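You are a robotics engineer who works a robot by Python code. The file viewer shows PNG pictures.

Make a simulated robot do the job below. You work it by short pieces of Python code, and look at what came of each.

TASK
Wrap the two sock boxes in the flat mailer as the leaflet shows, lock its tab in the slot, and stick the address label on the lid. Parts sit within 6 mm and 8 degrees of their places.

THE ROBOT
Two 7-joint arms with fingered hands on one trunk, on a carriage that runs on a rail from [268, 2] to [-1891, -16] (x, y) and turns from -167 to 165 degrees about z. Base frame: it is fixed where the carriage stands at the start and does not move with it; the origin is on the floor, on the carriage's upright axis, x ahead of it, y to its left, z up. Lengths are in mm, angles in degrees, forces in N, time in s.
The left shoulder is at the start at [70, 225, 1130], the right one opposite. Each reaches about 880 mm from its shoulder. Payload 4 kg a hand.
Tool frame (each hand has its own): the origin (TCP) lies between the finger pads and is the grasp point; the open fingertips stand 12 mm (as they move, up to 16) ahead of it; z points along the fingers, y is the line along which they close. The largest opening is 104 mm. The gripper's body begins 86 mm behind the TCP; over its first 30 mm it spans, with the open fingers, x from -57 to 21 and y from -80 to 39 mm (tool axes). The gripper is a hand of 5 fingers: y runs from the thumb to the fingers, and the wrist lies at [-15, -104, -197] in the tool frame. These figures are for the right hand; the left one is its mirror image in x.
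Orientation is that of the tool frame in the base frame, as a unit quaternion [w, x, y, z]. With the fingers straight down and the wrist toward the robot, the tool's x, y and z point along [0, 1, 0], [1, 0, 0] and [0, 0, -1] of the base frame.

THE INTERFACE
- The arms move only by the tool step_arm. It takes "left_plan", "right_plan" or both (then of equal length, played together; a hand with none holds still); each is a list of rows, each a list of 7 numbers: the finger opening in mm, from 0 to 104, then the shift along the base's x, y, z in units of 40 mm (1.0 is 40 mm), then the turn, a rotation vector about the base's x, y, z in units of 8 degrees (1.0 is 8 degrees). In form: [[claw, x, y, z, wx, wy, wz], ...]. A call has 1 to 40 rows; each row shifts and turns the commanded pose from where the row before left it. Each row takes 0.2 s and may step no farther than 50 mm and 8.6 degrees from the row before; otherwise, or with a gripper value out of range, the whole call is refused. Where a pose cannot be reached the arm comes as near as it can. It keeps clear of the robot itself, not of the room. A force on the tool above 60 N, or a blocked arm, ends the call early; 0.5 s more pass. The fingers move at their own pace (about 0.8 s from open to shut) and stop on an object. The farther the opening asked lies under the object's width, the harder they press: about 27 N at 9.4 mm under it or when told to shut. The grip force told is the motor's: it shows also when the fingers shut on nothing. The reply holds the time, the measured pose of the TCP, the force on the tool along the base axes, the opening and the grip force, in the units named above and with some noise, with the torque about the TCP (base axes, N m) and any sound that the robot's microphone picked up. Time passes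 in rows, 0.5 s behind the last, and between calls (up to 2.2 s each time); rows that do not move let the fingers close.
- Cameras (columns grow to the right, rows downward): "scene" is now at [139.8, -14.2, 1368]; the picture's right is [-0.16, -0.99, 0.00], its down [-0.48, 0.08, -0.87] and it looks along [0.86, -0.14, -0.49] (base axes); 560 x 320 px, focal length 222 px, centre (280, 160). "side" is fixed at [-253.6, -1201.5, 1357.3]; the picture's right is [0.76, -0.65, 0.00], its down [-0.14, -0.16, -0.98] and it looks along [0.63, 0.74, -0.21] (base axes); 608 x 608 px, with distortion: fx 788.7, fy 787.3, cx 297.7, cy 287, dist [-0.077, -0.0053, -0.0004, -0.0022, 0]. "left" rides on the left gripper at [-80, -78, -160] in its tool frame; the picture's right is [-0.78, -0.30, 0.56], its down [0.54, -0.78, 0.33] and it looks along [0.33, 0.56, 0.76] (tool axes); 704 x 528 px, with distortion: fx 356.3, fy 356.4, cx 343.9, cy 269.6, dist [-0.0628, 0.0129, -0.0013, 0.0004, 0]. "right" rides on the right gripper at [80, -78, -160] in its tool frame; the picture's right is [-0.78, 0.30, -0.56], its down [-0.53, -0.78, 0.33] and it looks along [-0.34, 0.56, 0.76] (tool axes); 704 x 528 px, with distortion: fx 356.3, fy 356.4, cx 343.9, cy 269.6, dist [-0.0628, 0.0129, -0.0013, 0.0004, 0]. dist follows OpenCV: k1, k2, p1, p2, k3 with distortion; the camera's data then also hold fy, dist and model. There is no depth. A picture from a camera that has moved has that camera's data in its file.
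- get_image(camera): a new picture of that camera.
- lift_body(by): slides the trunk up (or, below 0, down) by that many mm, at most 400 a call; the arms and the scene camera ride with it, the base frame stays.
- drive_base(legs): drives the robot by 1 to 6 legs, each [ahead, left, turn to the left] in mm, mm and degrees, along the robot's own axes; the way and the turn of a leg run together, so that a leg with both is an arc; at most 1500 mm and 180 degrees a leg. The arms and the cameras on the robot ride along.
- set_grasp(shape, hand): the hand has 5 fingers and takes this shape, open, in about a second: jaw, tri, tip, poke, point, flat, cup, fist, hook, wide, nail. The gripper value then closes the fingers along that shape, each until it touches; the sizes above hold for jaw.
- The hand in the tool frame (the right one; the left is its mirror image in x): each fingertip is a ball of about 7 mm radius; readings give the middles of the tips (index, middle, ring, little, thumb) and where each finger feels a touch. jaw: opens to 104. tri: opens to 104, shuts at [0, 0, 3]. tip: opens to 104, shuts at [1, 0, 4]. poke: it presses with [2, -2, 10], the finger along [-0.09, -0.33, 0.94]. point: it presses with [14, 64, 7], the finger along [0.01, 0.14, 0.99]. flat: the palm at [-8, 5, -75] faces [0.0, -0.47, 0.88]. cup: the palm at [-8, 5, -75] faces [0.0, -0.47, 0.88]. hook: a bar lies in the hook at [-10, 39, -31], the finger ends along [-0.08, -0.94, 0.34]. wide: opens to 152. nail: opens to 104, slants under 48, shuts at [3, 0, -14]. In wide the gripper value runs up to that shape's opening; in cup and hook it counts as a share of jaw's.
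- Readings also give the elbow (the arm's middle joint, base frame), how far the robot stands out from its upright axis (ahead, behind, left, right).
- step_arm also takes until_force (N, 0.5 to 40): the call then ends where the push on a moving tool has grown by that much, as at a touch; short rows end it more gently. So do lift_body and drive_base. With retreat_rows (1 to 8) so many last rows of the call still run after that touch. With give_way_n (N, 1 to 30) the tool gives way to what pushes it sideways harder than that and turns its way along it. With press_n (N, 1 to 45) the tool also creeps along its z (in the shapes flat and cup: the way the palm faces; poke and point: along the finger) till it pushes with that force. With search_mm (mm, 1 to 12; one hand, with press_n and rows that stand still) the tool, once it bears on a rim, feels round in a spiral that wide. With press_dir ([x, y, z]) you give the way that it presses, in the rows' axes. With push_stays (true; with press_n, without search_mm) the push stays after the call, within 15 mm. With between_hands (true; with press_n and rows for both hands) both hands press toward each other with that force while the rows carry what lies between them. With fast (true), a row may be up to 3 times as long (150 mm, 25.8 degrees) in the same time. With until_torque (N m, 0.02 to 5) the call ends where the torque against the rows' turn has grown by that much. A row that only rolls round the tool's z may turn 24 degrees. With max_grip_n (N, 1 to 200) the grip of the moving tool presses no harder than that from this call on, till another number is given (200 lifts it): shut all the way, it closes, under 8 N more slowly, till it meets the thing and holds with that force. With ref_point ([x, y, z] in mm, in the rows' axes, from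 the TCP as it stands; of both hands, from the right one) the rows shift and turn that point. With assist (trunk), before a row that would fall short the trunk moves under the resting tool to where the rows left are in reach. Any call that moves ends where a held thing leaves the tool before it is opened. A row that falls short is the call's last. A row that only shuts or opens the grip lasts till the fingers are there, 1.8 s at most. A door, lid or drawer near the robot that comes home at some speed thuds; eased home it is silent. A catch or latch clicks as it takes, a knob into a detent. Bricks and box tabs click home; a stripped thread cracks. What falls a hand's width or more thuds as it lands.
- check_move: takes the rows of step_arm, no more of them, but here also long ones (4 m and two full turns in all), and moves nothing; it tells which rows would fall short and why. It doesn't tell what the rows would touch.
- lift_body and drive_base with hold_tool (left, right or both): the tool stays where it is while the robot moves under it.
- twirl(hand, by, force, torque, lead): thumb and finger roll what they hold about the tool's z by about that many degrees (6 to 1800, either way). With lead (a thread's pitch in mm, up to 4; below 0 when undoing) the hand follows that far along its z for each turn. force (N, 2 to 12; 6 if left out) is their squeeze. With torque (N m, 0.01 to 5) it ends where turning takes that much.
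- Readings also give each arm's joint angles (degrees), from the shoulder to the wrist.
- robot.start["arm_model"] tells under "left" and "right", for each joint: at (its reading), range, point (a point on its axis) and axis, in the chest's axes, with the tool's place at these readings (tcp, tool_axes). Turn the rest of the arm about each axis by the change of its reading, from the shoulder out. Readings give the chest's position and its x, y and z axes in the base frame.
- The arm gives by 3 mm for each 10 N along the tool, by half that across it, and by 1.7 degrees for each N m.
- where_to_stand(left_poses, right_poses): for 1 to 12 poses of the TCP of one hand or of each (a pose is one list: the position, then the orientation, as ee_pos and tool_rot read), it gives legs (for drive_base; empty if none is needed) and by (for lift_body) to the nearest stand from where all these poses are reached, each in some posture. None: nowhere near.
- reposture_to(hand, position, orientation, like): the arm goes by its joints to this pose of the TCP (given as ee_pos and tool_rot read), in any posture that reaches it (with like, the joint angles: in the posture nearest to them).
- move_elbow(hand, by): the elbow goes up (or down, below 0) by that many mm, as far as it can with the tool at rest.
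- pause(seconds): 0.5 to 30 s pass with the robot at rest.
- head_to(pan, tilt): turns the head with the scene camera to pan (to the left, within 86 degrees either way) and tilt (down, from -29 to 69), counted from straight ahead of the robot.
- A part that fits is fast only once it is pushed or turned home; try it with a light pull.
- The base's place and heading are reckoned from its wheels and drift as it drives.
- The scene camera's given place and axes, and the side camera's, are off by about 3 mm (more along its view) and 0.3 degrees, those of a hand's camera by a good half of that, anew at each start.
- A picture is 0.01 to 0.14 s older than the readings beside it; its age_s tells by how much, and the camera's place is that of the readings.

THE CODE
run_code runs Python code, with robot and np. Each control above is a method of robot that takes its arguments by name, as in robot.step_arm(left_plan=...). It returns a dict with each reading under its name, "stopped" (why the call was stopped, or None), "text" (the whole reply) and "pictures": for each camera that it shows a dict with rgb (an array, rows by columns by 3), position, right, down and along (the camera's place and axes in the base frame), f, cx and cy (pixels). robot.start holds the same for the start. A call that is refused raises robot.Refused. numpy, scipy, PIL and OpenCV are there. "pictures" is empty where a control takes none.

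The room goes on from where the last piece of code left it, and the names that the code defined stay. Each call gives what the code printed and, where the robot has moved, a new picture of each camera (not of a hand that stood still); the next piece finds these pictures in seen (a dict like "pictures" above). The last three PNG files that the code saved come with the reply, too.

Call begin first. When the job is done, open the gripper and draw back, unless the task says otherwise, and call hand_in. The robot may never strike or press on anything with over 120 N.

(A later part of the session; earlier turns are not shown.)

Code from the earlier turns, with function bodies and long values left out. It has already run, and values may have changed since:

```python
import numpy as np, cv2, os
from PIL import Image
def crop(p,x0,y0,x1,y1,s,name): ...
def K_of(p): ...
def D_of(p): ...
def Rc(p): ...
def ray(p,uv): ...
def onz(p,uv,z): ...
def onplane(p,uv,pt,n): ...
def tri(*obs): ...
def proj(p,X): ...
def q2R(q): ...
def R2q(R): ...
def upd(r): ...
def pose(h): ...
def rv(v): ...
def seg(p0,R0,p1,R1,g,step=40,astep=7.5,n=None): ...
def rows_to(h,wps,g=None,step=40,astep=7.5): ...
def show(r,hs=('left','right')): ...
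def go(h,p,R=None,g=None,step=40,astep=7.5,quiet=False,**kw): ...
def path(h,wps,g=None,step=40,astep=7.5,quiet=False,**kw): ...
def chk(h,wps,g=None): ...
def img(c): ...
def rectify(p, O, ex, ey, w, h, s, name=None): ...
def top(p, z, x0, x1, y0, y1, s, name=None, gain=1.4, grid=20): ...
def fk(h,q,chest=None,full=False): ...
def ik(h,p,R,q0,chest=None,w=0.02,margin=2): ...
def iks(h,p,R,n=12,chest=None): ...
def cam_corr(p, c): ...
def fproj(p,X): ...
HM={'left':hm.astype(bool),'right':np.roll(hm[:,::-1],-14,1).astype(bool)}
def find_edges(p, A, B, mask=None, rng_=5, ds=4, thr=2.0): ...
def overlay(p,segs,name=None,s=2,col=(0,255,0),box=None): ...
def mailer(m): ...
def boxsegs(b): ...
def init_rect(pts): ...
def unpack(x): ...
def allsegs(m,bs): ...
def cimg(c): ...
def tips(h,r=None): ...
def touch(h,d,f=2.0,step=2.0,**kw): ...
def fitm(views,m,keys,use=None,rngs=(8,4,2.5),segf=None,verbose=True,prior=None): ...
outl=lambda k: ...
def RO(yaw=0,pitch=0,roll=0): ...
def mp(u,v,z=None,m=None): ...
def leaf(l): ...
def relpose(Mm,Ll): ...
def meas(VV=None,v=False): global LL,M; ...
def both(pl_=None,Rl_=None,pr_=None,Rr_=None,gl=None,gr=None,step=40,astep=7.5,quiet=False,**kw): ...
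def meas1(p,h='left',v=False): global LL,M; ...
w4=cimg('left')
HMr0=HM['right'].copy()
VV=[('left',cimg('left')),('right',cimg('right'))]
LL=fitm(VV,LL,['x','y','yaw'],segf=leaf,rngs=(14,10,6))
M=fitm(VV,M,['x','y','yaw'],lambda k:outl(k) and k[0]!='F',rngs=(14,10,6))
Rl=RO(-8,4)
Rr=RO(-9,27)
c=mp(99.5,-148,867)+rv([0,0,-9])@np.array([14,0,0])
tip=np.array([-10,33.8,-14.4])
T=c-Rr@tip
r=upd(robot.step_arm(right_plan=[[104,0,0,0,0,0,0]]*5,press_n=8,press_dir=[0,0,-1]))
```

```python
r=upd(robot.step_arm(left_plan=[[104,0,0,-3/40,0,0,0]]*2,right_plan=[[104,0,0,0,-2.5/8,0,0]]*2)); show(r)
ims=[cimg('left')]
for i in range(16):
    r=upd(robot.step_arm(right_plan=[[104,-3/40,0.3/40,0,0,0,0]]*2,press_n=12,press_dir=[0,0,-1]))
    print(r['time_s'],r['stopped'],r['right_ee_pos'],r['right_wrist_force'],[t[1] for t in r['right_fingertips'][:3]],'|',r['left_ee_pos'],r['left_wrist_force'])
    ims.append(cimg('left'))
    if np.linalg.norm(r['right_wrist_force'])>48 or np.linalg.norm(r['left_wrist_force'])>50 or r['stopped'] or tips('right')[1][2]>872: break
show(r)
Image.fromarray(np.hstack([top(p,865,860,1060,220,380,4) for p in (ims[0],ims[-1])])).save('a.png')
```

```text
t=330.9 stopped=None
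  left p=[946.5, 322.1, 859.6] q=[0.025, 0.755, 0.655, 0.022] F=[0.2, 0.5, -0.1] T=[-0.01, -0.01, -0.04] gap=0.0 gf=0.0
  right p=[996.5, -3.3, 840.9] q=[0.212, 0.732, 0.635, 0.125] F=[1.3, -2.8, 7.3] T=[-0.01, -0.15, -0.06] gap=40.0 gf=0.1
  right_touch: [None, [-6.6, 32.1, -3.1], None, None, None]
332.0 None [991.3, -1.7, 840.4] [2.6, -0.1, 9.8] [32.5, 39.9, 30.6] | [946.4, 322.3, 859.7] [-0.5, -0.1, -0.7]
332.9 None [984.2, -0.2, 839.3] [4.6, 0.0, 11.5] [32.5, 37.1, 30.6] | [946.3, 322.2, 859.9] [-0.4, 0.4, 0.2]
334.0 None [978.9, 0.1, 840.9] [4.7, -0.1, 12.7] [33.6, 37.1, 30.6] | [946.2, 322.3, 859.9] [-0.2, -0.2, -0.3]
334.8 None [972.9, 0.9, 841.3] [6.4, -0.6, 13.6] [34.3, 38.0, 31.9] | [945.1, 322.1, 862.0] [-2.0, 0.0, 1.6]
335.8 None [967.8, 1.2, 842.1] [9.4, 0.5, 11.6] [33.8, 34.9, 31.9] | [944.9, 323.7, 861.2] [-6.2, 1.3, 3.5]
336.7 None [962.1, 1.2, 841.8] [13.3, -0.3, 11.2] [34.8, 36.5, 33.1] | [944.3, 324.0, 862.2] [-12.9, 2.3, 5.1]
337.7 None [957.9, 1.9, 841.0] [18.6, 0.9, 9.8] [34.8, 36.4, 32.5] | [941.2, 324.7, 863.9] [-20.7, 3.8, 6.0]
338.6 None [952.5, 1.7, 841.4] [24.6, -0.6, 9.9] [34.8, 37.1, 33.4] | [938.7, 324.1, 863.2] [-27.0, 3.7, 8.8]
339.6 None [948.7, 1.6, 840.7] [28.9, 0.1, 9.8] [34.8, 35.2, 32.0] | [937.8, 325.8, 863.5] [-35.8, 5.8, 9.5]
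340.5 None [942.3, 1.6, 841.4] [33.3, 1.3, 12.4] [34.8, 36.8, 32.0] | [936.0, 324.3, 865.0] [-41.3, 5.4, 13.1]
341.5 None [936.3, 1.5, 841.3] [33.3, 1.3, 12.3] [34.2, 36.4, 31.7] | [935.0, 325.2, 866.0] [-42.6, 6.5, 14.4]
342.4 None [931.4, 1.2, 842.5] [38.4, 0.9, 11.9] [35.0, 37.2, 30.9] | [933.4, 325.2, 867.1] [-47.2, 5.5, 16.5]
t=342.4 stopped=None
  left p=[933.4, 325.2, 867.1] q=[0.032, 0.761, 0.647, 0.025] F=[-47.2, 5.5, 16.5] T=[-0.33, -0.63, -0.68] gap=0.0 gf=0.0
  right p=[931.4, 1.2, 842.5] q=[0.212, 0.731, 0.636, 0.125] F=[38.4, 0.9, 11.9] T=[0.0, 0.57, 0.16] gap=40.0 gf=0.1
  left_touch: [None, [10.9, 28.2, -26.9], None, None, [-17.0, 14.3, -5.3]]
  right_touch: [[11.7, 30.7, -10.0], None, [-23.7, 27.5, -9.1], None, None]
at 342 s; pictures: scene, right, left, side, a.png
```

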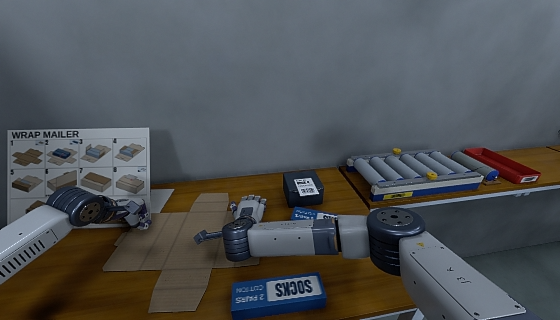

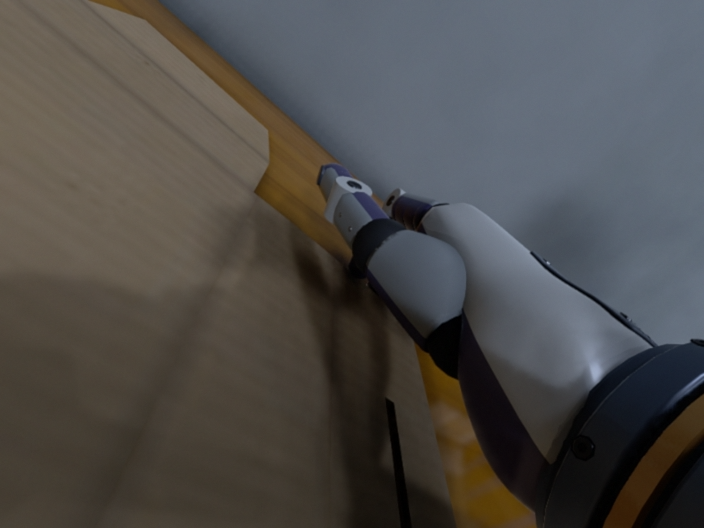

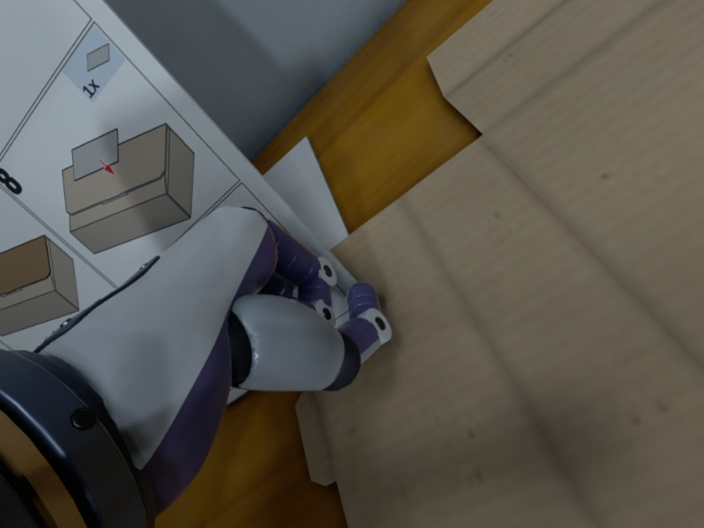

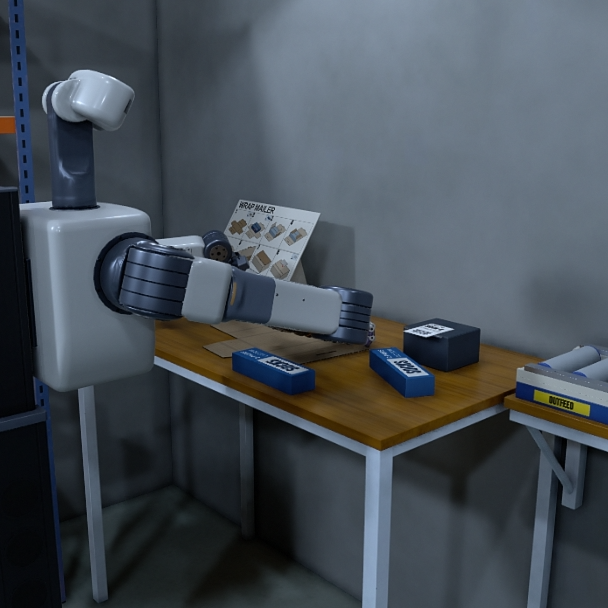

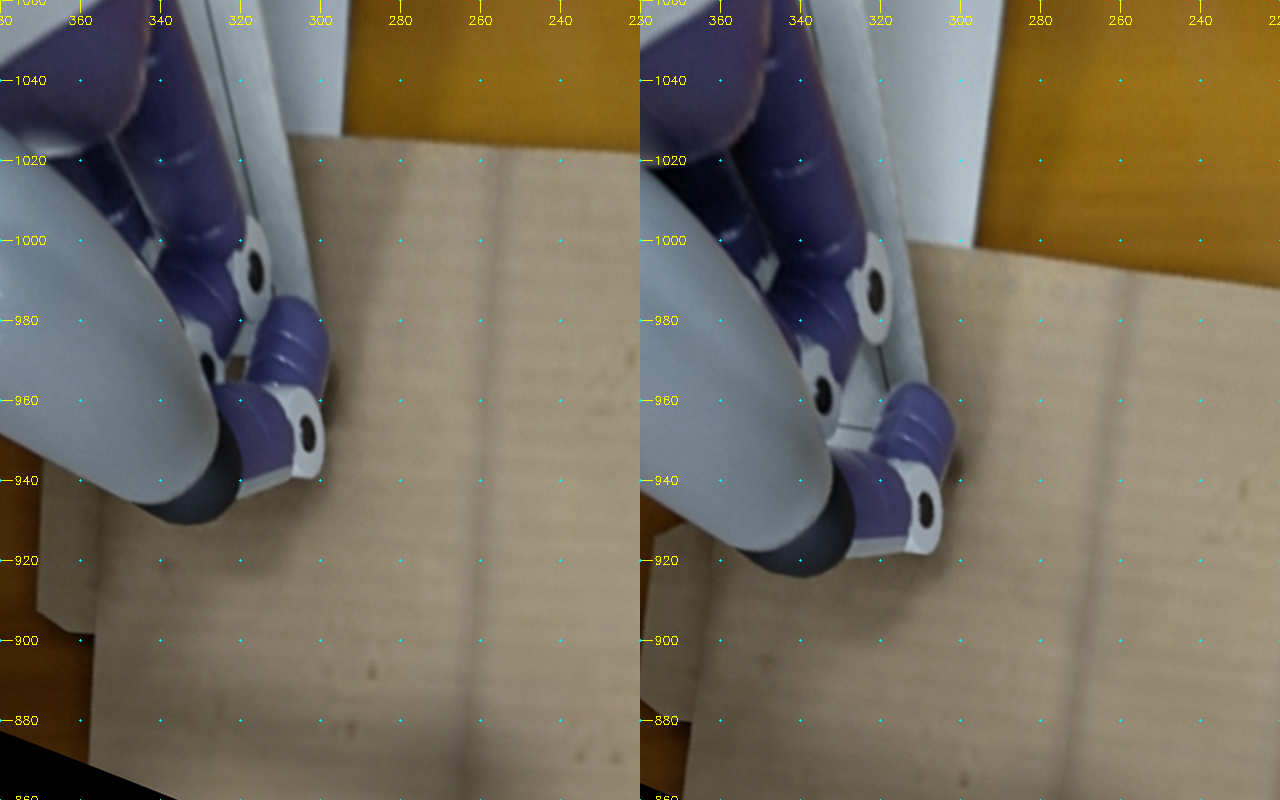

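```python
ims=[cimg('left')]
for i in range(3):
    r=upd(robot.step_arm(right_plan=[[104,-1.5/40,0.15/40,0,0,0,0]]*2+[[104,0,0,0,0,0,0]]*2,press_n=12,press_dir=[0,0,-1]))
    print(r['time_s'],r['stopped'],r['right_ee_pos'],r['right_wrist_force'],[t[1] for t in r['right_fingertips'][:3]],'|',r['left_ee_pos'],r['left_wrist_force'])
    if np.linalg.norm(r['left_wrist_force'])>54.5 or r['stopped']: break
ims.append(cimg('left'))
r=upd(robot.pause(seconds=4)); show(r); ims.append(cimg('left'))
Image.fromarray(np.hstack([top(p,865,860,1130,220,330,4) for p in ims])).save('a.png')
```

```text
343.4 None [928.5, 2.9, 842.7] [39.4, 1.4, 11.8] [34.9, 37.2, 30.6] | [932.7, 325.7, 867.1] [-50.9, 5.9, 17.0]
344.8 None [926.8, 2.2, 842.5] [43.4, 0.0, 11.2] [34.9, 37.2, 31.3] | [931.0, 324.4, 866.8] [-55.6, 6.4, 16.5]
t=348.8 stopped=None
  left p=[930.5, 324.9, 866.5] q=[0.034, 0.759, 0.65, 0.031] F=[-57.4, 6.9, 16.2] T=[-0.25, -1.12, -0.52] gap=0.0 gf=0.1
  right p=[926.4, 2.4, 842.4] q=[0.213, 0.731, 0.636, 0.125] F=[42.1, 1.0, 11.5] T=[0.04, 0.7, 0.21] gap=40.0 gf=0.1
  left_touch: [None, [10.3, 29.1, -26.6], None, None, [-16.8, 13.8, -5.4]]
  right_touch: [[11.0, 31.8, -10.2], None, [-26.0, 28.0, -9.0], None, None]
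at 349 s; pictures: scene, right, side, a.png
```

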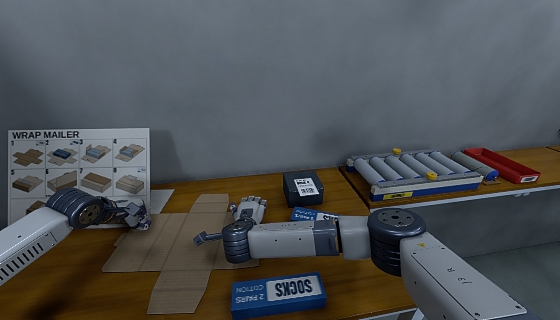

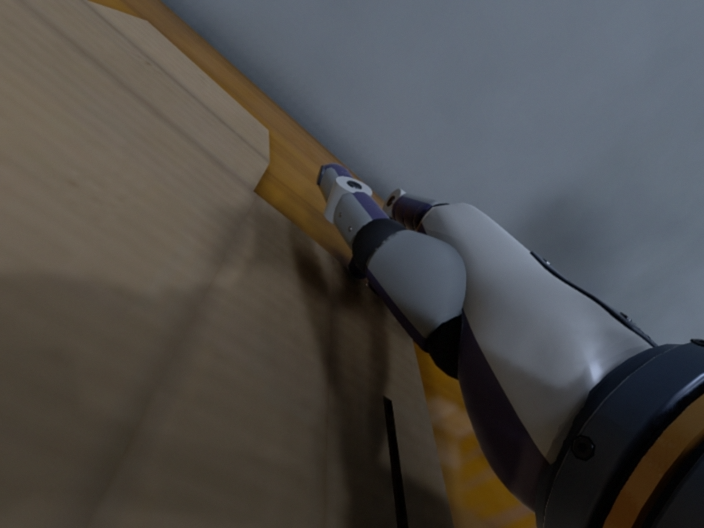

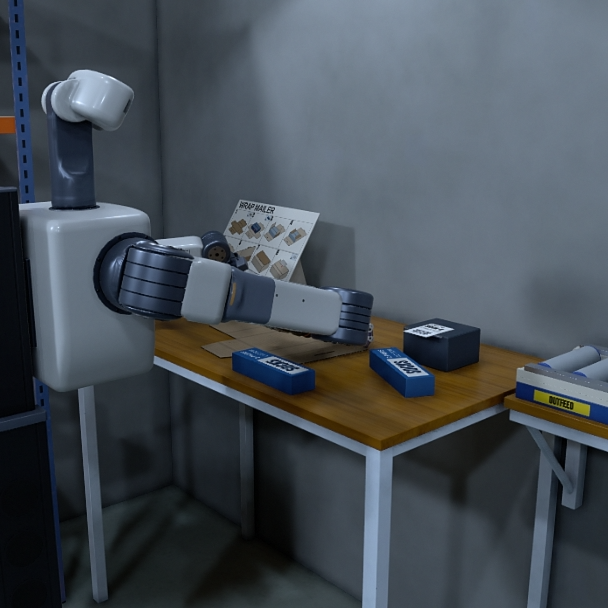

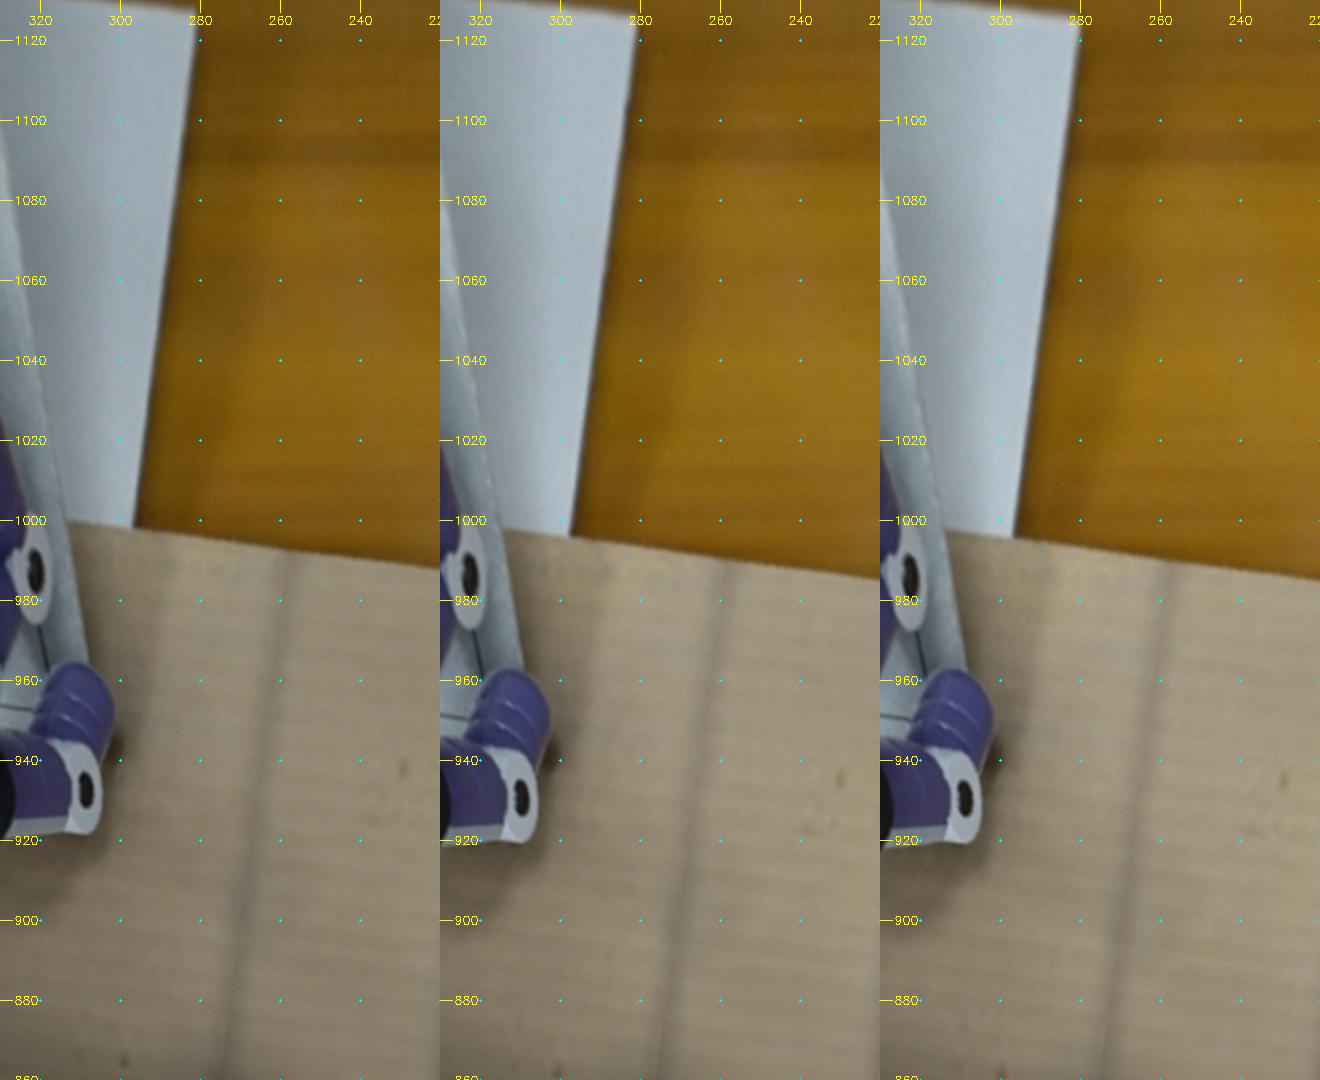

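```python
r=upd(robot.step_arm(right_plan=[[104,5/40,-0.5/40,0,0,0,0]]*13)); show(r)
r=upd(robot.step_arm(right_plan=[[104,5/40,0,0,0,0,0]]*2+[[104,0,0,15/40,0,0,0]]*3,left_plan=[[104,-10/40,0,5/40,0,0,0]]*5)); show(r)
r=both((866,430,982),RO(-10,10),(820,30,1010),RO(60,15),quiet=True)
VV=[('left',cimg('left')),('right',cimg('right'))]
M.update(x=905,y=145,yaw=-4.5);LL.update(x=962,y=300,yaw=-4)
LL=fitm(VV,LL,['x','y','yaw'],segf=leaf,rngs=(14,10,6)); M=fitm(VV,M,['x','y','yaw'],lambda k:outl(k) and k[0]!='F',rngs=(14,10,6))
meas(VV)
Image.fromarray(np.hstack([overlay(p,list(mailer(M).values())+list(leaf(LL).values()),s=1) for h,p in VV])).save('a.png')
top(VV[0][1],865,860,1050,230,400,5,'b.png')
```

```text
t=351.8 stopped=None
  left p=[945.5, 323.0, 862.8] q=[0.028, 0.755, 0.654, 0.026] F=[-0.2, 0.1, 1.3] T=[-0.03, -0.07, -0.05] gap=96.0 gf=0.0
  right p=[980.6, -0.1, 839.3] q=[0.217, 0.73, 0.635, 0.13] F=[-4.6, -1.0, 13.7] T=[-0.07, -0.41, -0.04] gap=39.4 gf=0.1
  left_touch: [None, None, None, None, [-15.1, 26.9, -20.3]]
  right_touch: [[11.7, 27.2, -9.1], [-5.9, 33.2, -4.1], None, None, None]
t=354.1 stopped=None
  left p=[897.6, 322.4, 885.8] q=[0.025, 0.755, 0.655, 0.023] F=[-0.7, -0.5, 0.0] T=[0.03, -0.02, -0.01] gap=96.0 gf=0.2
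  right p=[992.7, -0.5, 873.1] q=[0.211, 0.731, 0.638, 0.121] F=[0.3, -1.1, 0.1] T=[0.01, 0.0, 0.0] gap=39.9 gf=0.0
{'x': 963.3, 'y': 298.3, 'yaw': -3.9} n 345 med 0.73
{'x': 905.8, 'y': 142.8, 'yaw': -4.5} n 209 med 0.25
t 356.8 depth 58.4 width 55.5 angle 0.62 | M [906.0, 142.6, -4.5, 2.3, -4.0] L [962.7, 298.4, -3.9]
at 357 s; pictures: scene, right, left, side, a.png, b.png
```

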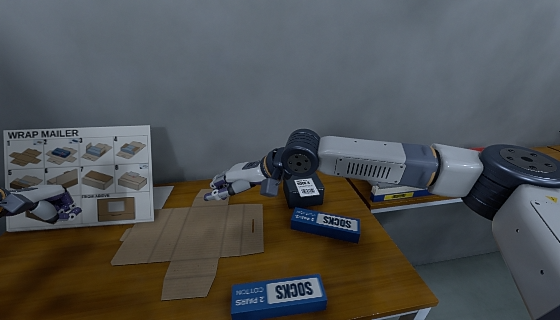

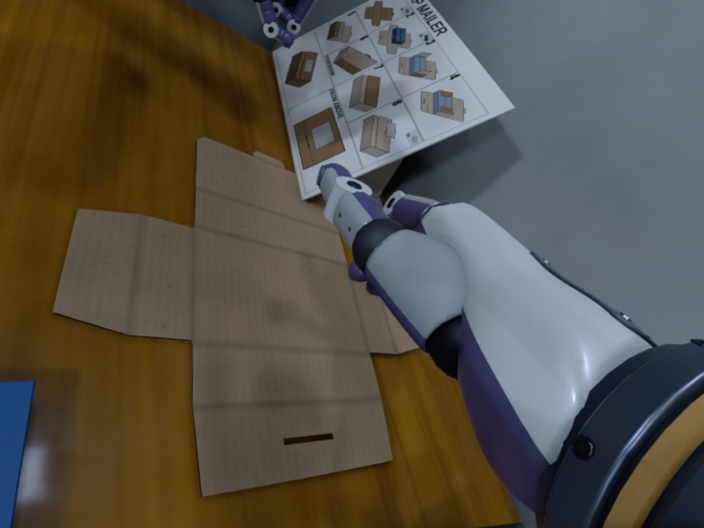

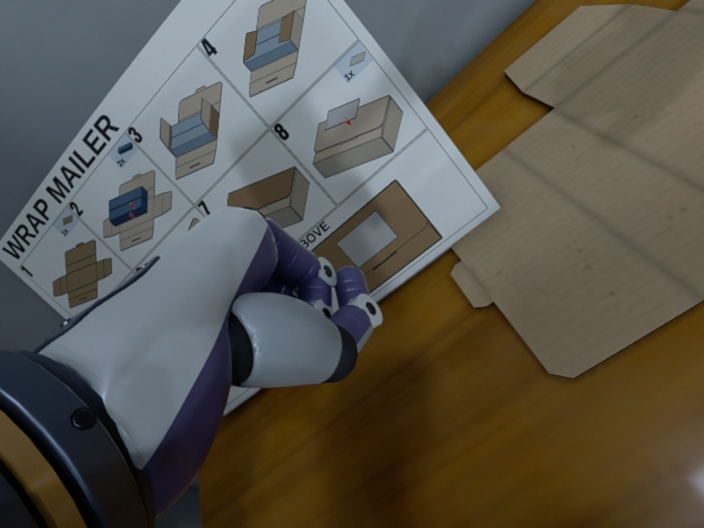

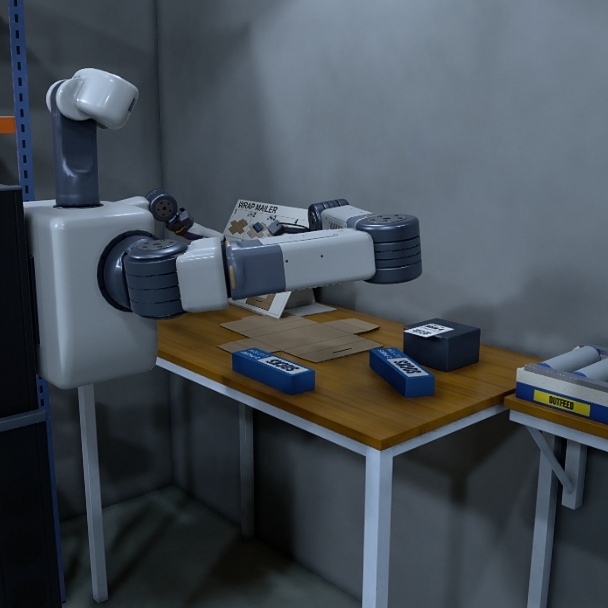

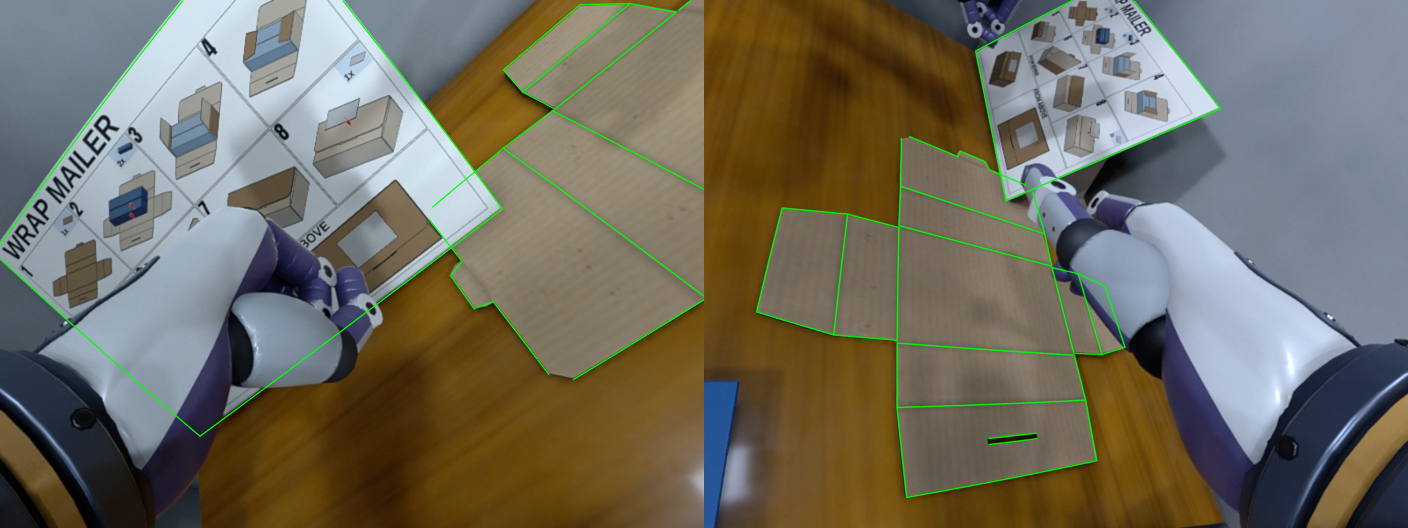

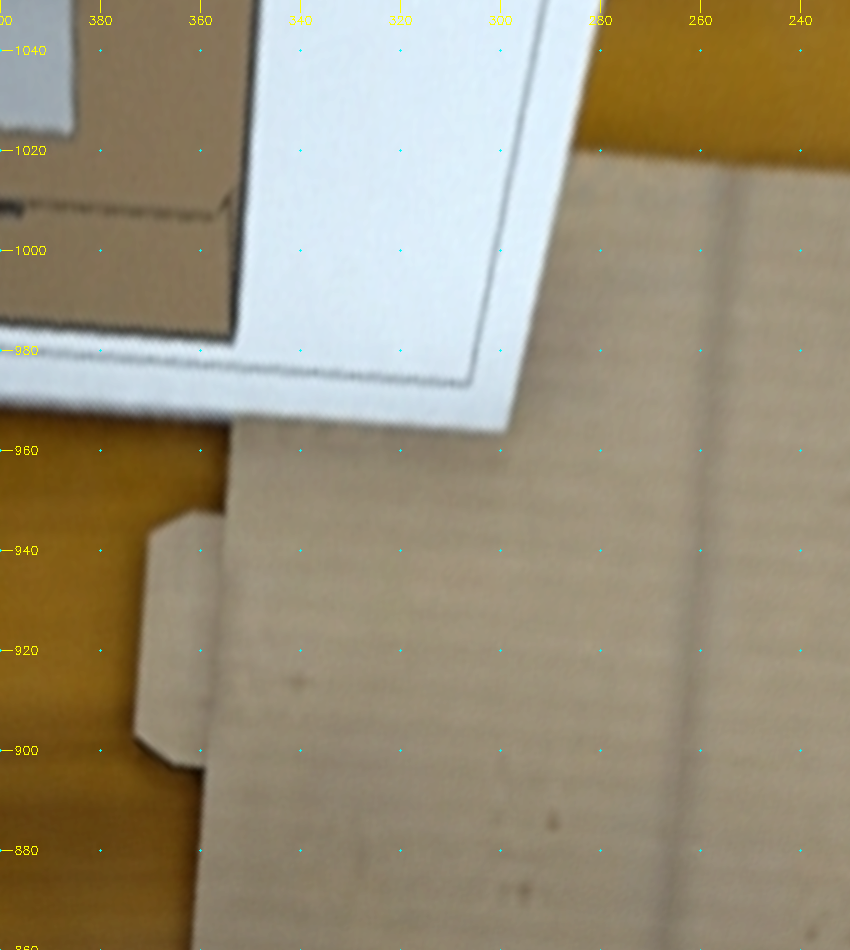

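```python
def lp(a,s,n=0,l=None):
    l=l or LL; R=rv([0,0,l['yaw']]);t=np.radians(l['tilt'])
    return np.array([l['x'],l['y'],l['z']])+R@np.array([s*np.cos(t)-n*np.sin(t),a,s*np.sin(t)+n*np.cos(t)])
r=upd(robot.set_grasp(shape='poke',hand='left')); r=upd(robot.set_grasp(shape='poke',hand='right')); HM['right']=HMr0
Rl=RO(-4,65);Rr=RO(70,35)
pin=mp(-88,145,900); print(pin,lp(30,265,30))
r=both(lp(30,265,45),Rl,pin+[0,-60,20],Rr,quiet=True); print(r['left_elbow'],r['right_elbow'])
r=both(lp(30,265,16),Rl,pin-[0,0,22],Rr); print(r['left_elbow'],r['right_elbow'])
r=upd(robot.step_arm(right_plan=[[104,0,0,0,0,0,0]]*8,press_n=35,press_dir=[0,0,-1],push_stays=True)); show(r)
```

```text
[829.8 294.1 900. ] [1073.9  320.8 1106.7]
[555.3, 436.1, 985.6] [656.4, -248.2, 1077.0]
t=363.5 stopped=None
  left p=[1082.7, 319.7, 1099.9] q=[0.394, 0.616, 0.575, 0.367] F=[-0.6, -0.1, -0.6] T=[-0.04, -0.04, -0.03] gap=0.1 gf=0.1
  right p=[830.4, 294.9, 879.0] q=[0.053, 0.164, 0.939, 0.298] F=[1.5, -0.5, 0.4] T=[0.02, -0.04, 0.01] gap=0.0 gf=0.0
[566.8, 411.1, 980.7] [653.1, -185.0, 1057.5]
t=365.6 stopped=None
  left p=[1079.4, 316.2, 1102.3] q=[0.395, 0.616, 0.573, 0.37] F=[0.0, 0.5, -0.3] T=[0.01, 0.0, 0.02] gap=0.1 gf=0.1
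  right p=[829.6, 294.1, 868.3] q=[0.056, 0.165, 0.933, 0.314] F=[-4.4, -5.3, 33.6] T=[0.21, 0.03, 0.03] gap=0.0 gf=0.0
  right_touch: [[1.9, 2.6, 8.5], None, None, None, None]
at 366 s; pictures: scene, right, left, side
```

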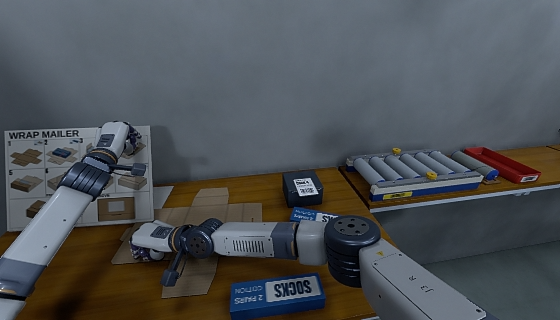

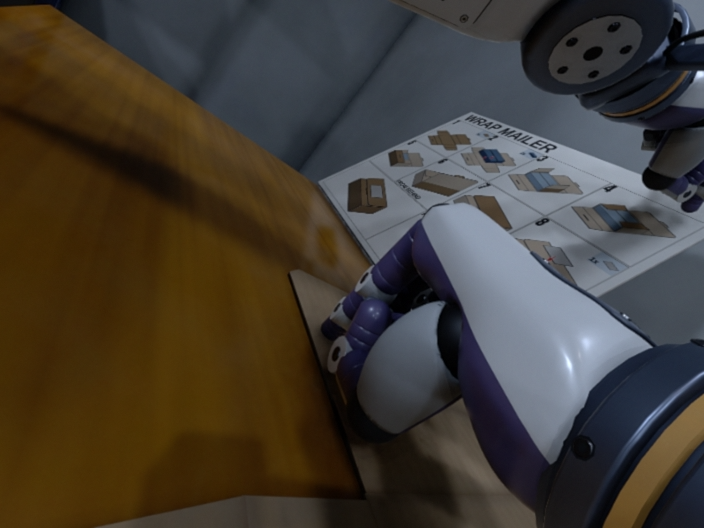

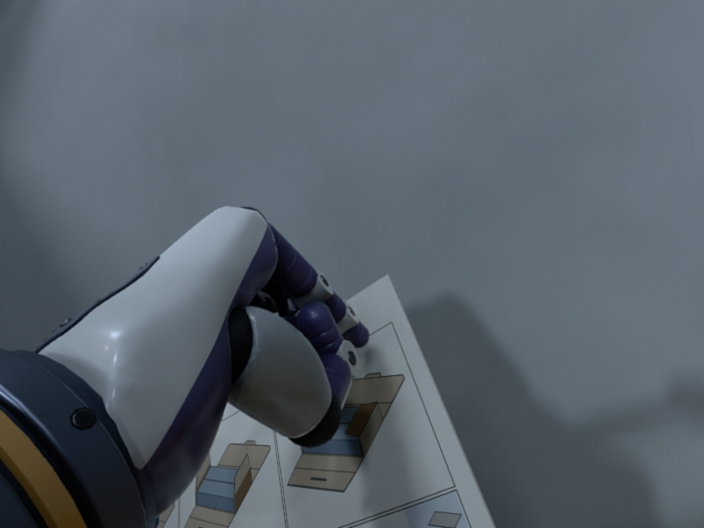

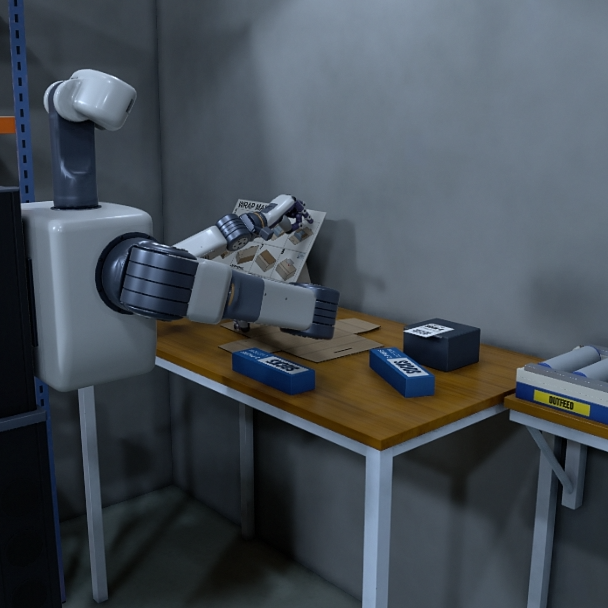

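```python
ims=[cimg('right')]
for i in range(9):
    r=upd(robot.step_arm(left_plan=[[104,4/40,0,0.4/40,0,0,0]]))
    print(r['time_s'],r['stopped'],r['left_ee_pos'],r['left_wrist_force'],'|',r['right_ee_pos'],r['right_wrist_force'])
    if np.linalg.norm(r['left_wrist_force'])>28 or r['stopped']: break
ims.append(cimg('right'))
Image.fromarray(np.hstack([overlay(p,leaf(LL).values(),s=2,box=(250,80,600,400)) for p in ims])).save('a.png')
crop(cimg('side'),190,180,400,380,5,'b.png')
```

```text
367.4 None [1086.2, 318.0, 1099.8] [-1.5, 0.4, 1.6] | [829.9, 293.8, 868.9] [2.0, -1.6, 33.7]
368.2 None [1088.9, 320.0, 1101.9] [-4.9, -0.8, 2.3] | [829.3, 294.6, 867.9] [-0.5, -2.3, 33.3]
368.9 None [1089.5, 319.5, 1104.4] [-8.0, 0.2, 2.2] | [831.0, 293.7, 868.7] [0.9, 0.4, 33.4]
369.8 None [1092.8, 320.1, 1102.9] [-11.6, 0.4, 1.9] | [831.0, 293.6, 868.7] [1.7, -0.1, 33.7]
370.5 None [1094.5, 320.1, 1105.8] [-15.7, 1.1, 3.9] | [831.3, 293.8, 868.9] [3.7, 1.0, 33.7]
371.3 None [1096.8, 318.7, 1108.8] [-17.6, 0.8, 2.8] | [828.8, 294.4, 869.9] [-1.9, -4.2, 33.0]
372.1 None [1099.7, 320.2, 1111.3] [-20.1, 1.2, 6.1] | [829.1, 293.3, 868.2] [2.8, -4.1, 32.7]
372.8 None [1102.4, 320.7, 1111.4] [-24.5, 2.4, 5.9] | [826.3, 294.1, 868.8] [1.7, -3.2, 32.7]
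373.5 None [1105.3, 320.5, 1115.3] [-27.0, 2.0, 9.0] | [829.0, 294.8, 868.6] [2.8, -2.0, 34.1]
at 374 s; pictures: scene, left, side, a.png, b.png
```

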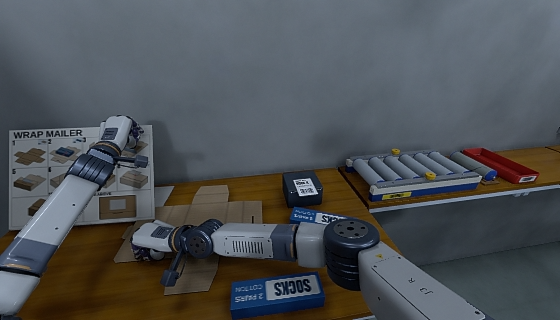

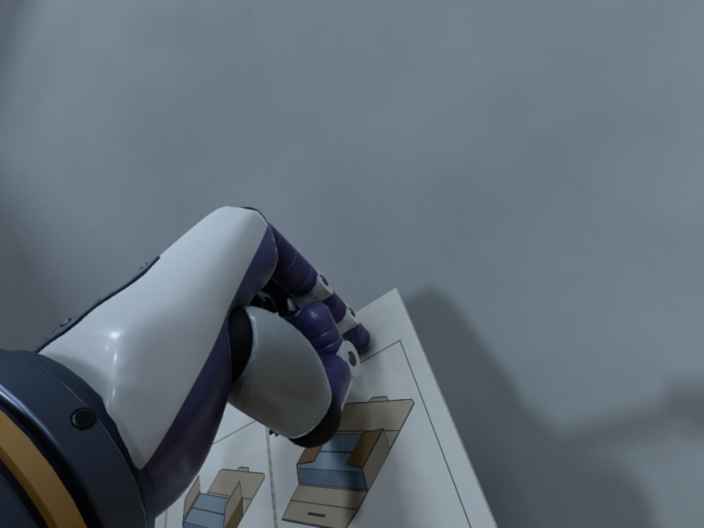

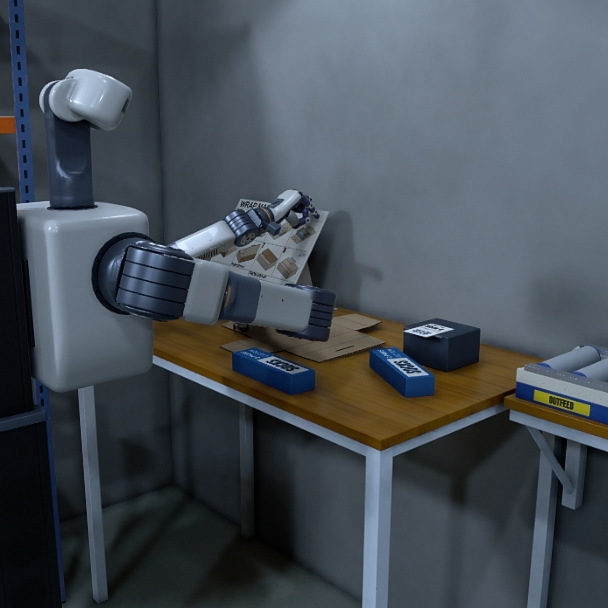

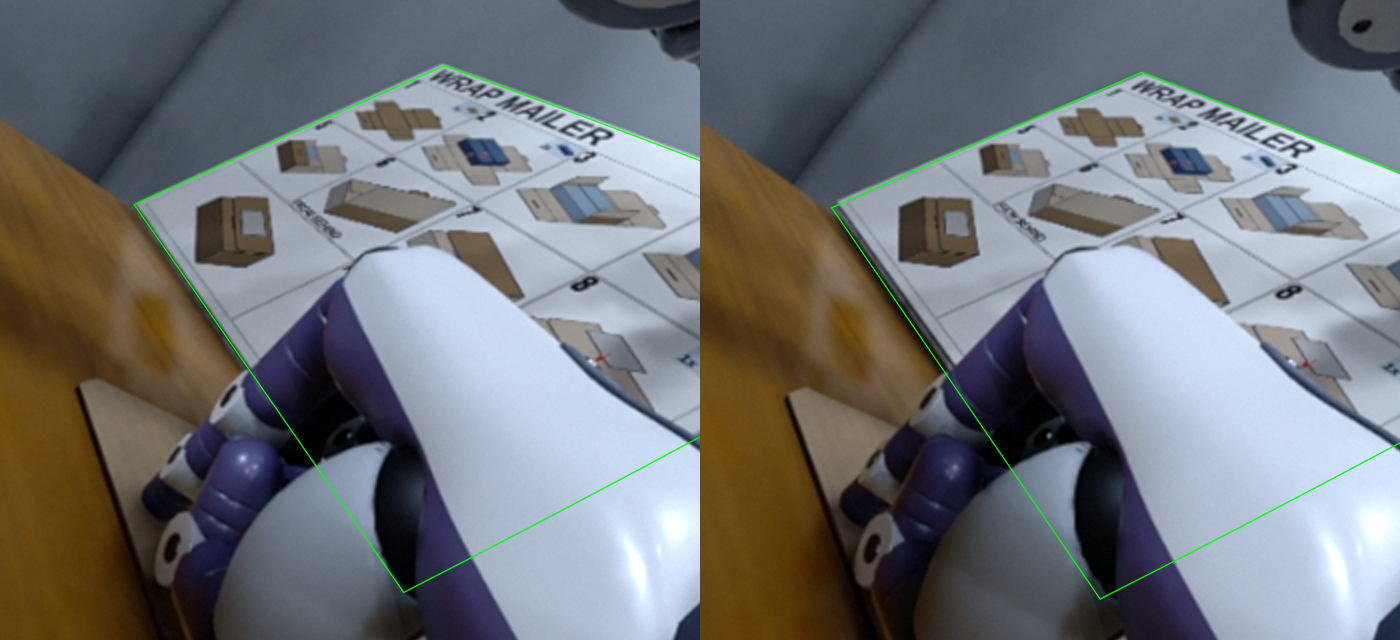

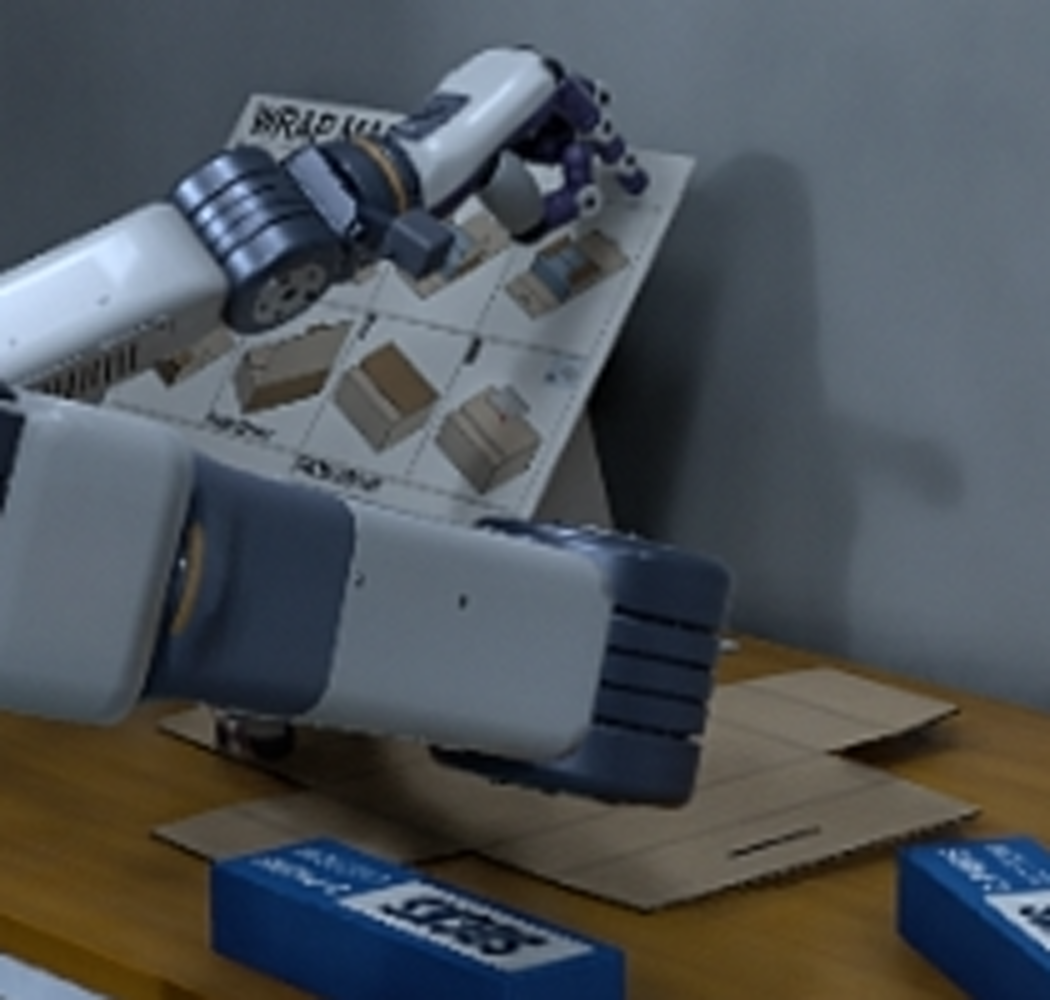

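```python
r=upd(robot.step_arm(left_plan=[[104,-10/40,0,-1/40,0,0,0]]*4)); 
r=upd(robot.step_arm(right_plan=[[104,0,0,12/40,0,0,0]]*4)); show(r)
Rr=RO(15,28)
pin=mp(-88,135,900)
chk('right',[(pin,Rr),(pin-[0,0,30],Rr)])
r=go('right',pin,Rr); print(r['right_elbow'],r['right_joint angles'])
r=go('right',pin-[0,0,22],Rr)
r=upd(robot.step_arm(right_plan=[[104,0,0,0,0,0,0]]*7,press_n=38,press_dir=[0,0,-1],push_stays=True)); show(r)
w=cimg('right'); top(w,865,800,1060,260,440,4,'a.png')
```

```text
t=376.9 stopped=None
  left p=[1081.7, 320.9, 1093.0] q=[0.394, 0.615, 0.575, 0.369] F=[-0.5, 0.4, 0.8] T=[-0.06, 0.02, 0.03] gap=0.1 gf=0.1
  right p=[829.6, 293.8, 890.6] q=[0.053, 0.167, 0.938, 0.298] F=[0.4, 0.1, 0.0] T=[-0.01, 0.02, 0.0] gap=0.0 gf=0.1
every row is in reach
right fingertips at the last pose, as now bent (base frame): [[830.0, 287.0, 868.0], [807.0, 270.0, 910.0], [805.0, 253.0, 916.0], [803.0, 240.0, 921.0], [807.0, 285.0, 905.0]]
t=379.1 stopped=None
  right p=[829.2, 286.9, 901.4] q=[0.147, 0.589, 0.771, 0.192] F=[0.9, 0.1, 0.3] T=[-0.03, 0.0, -0.01] gap=0.0 gf=0.1
[615.6, -96.2, 1013.4] [68.1, -18.7, -85.4, 69.2, 3.5, -74.4, 78.7]
t=380.6 stopped=None
  right p=[830.3, 282.0, 878.3] q=[0.149, 0.592, 0.768, 0.191] F=[-0.4, 0.5, -0.2] T=[0.01, 0.0, -0.02] gap=0.0 gf=0.1
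t=382.2 stopped=None
  left p=[1077.7, 316.3, 1097.3] q=[0.395, 0.615, 0.573, 0.37] F=[0.2, -0.7, 0.2] T=[0.0, 0.01, -0.01] gap=0.1 gf=0.0
  right p=[825.6, 283.8, 868.2] q=[0.152, 0.589, 0.766, 0.208] F=[-6.9, -8.1, 36.4] T=[0.16, -0.33, 0.0] gap=0.0 gf=0.1
  right_touch: [[3.5, 8.3, 11.0], None, None, None, None]
at 382 s; pictures: scene, right, left, side, a.png
```

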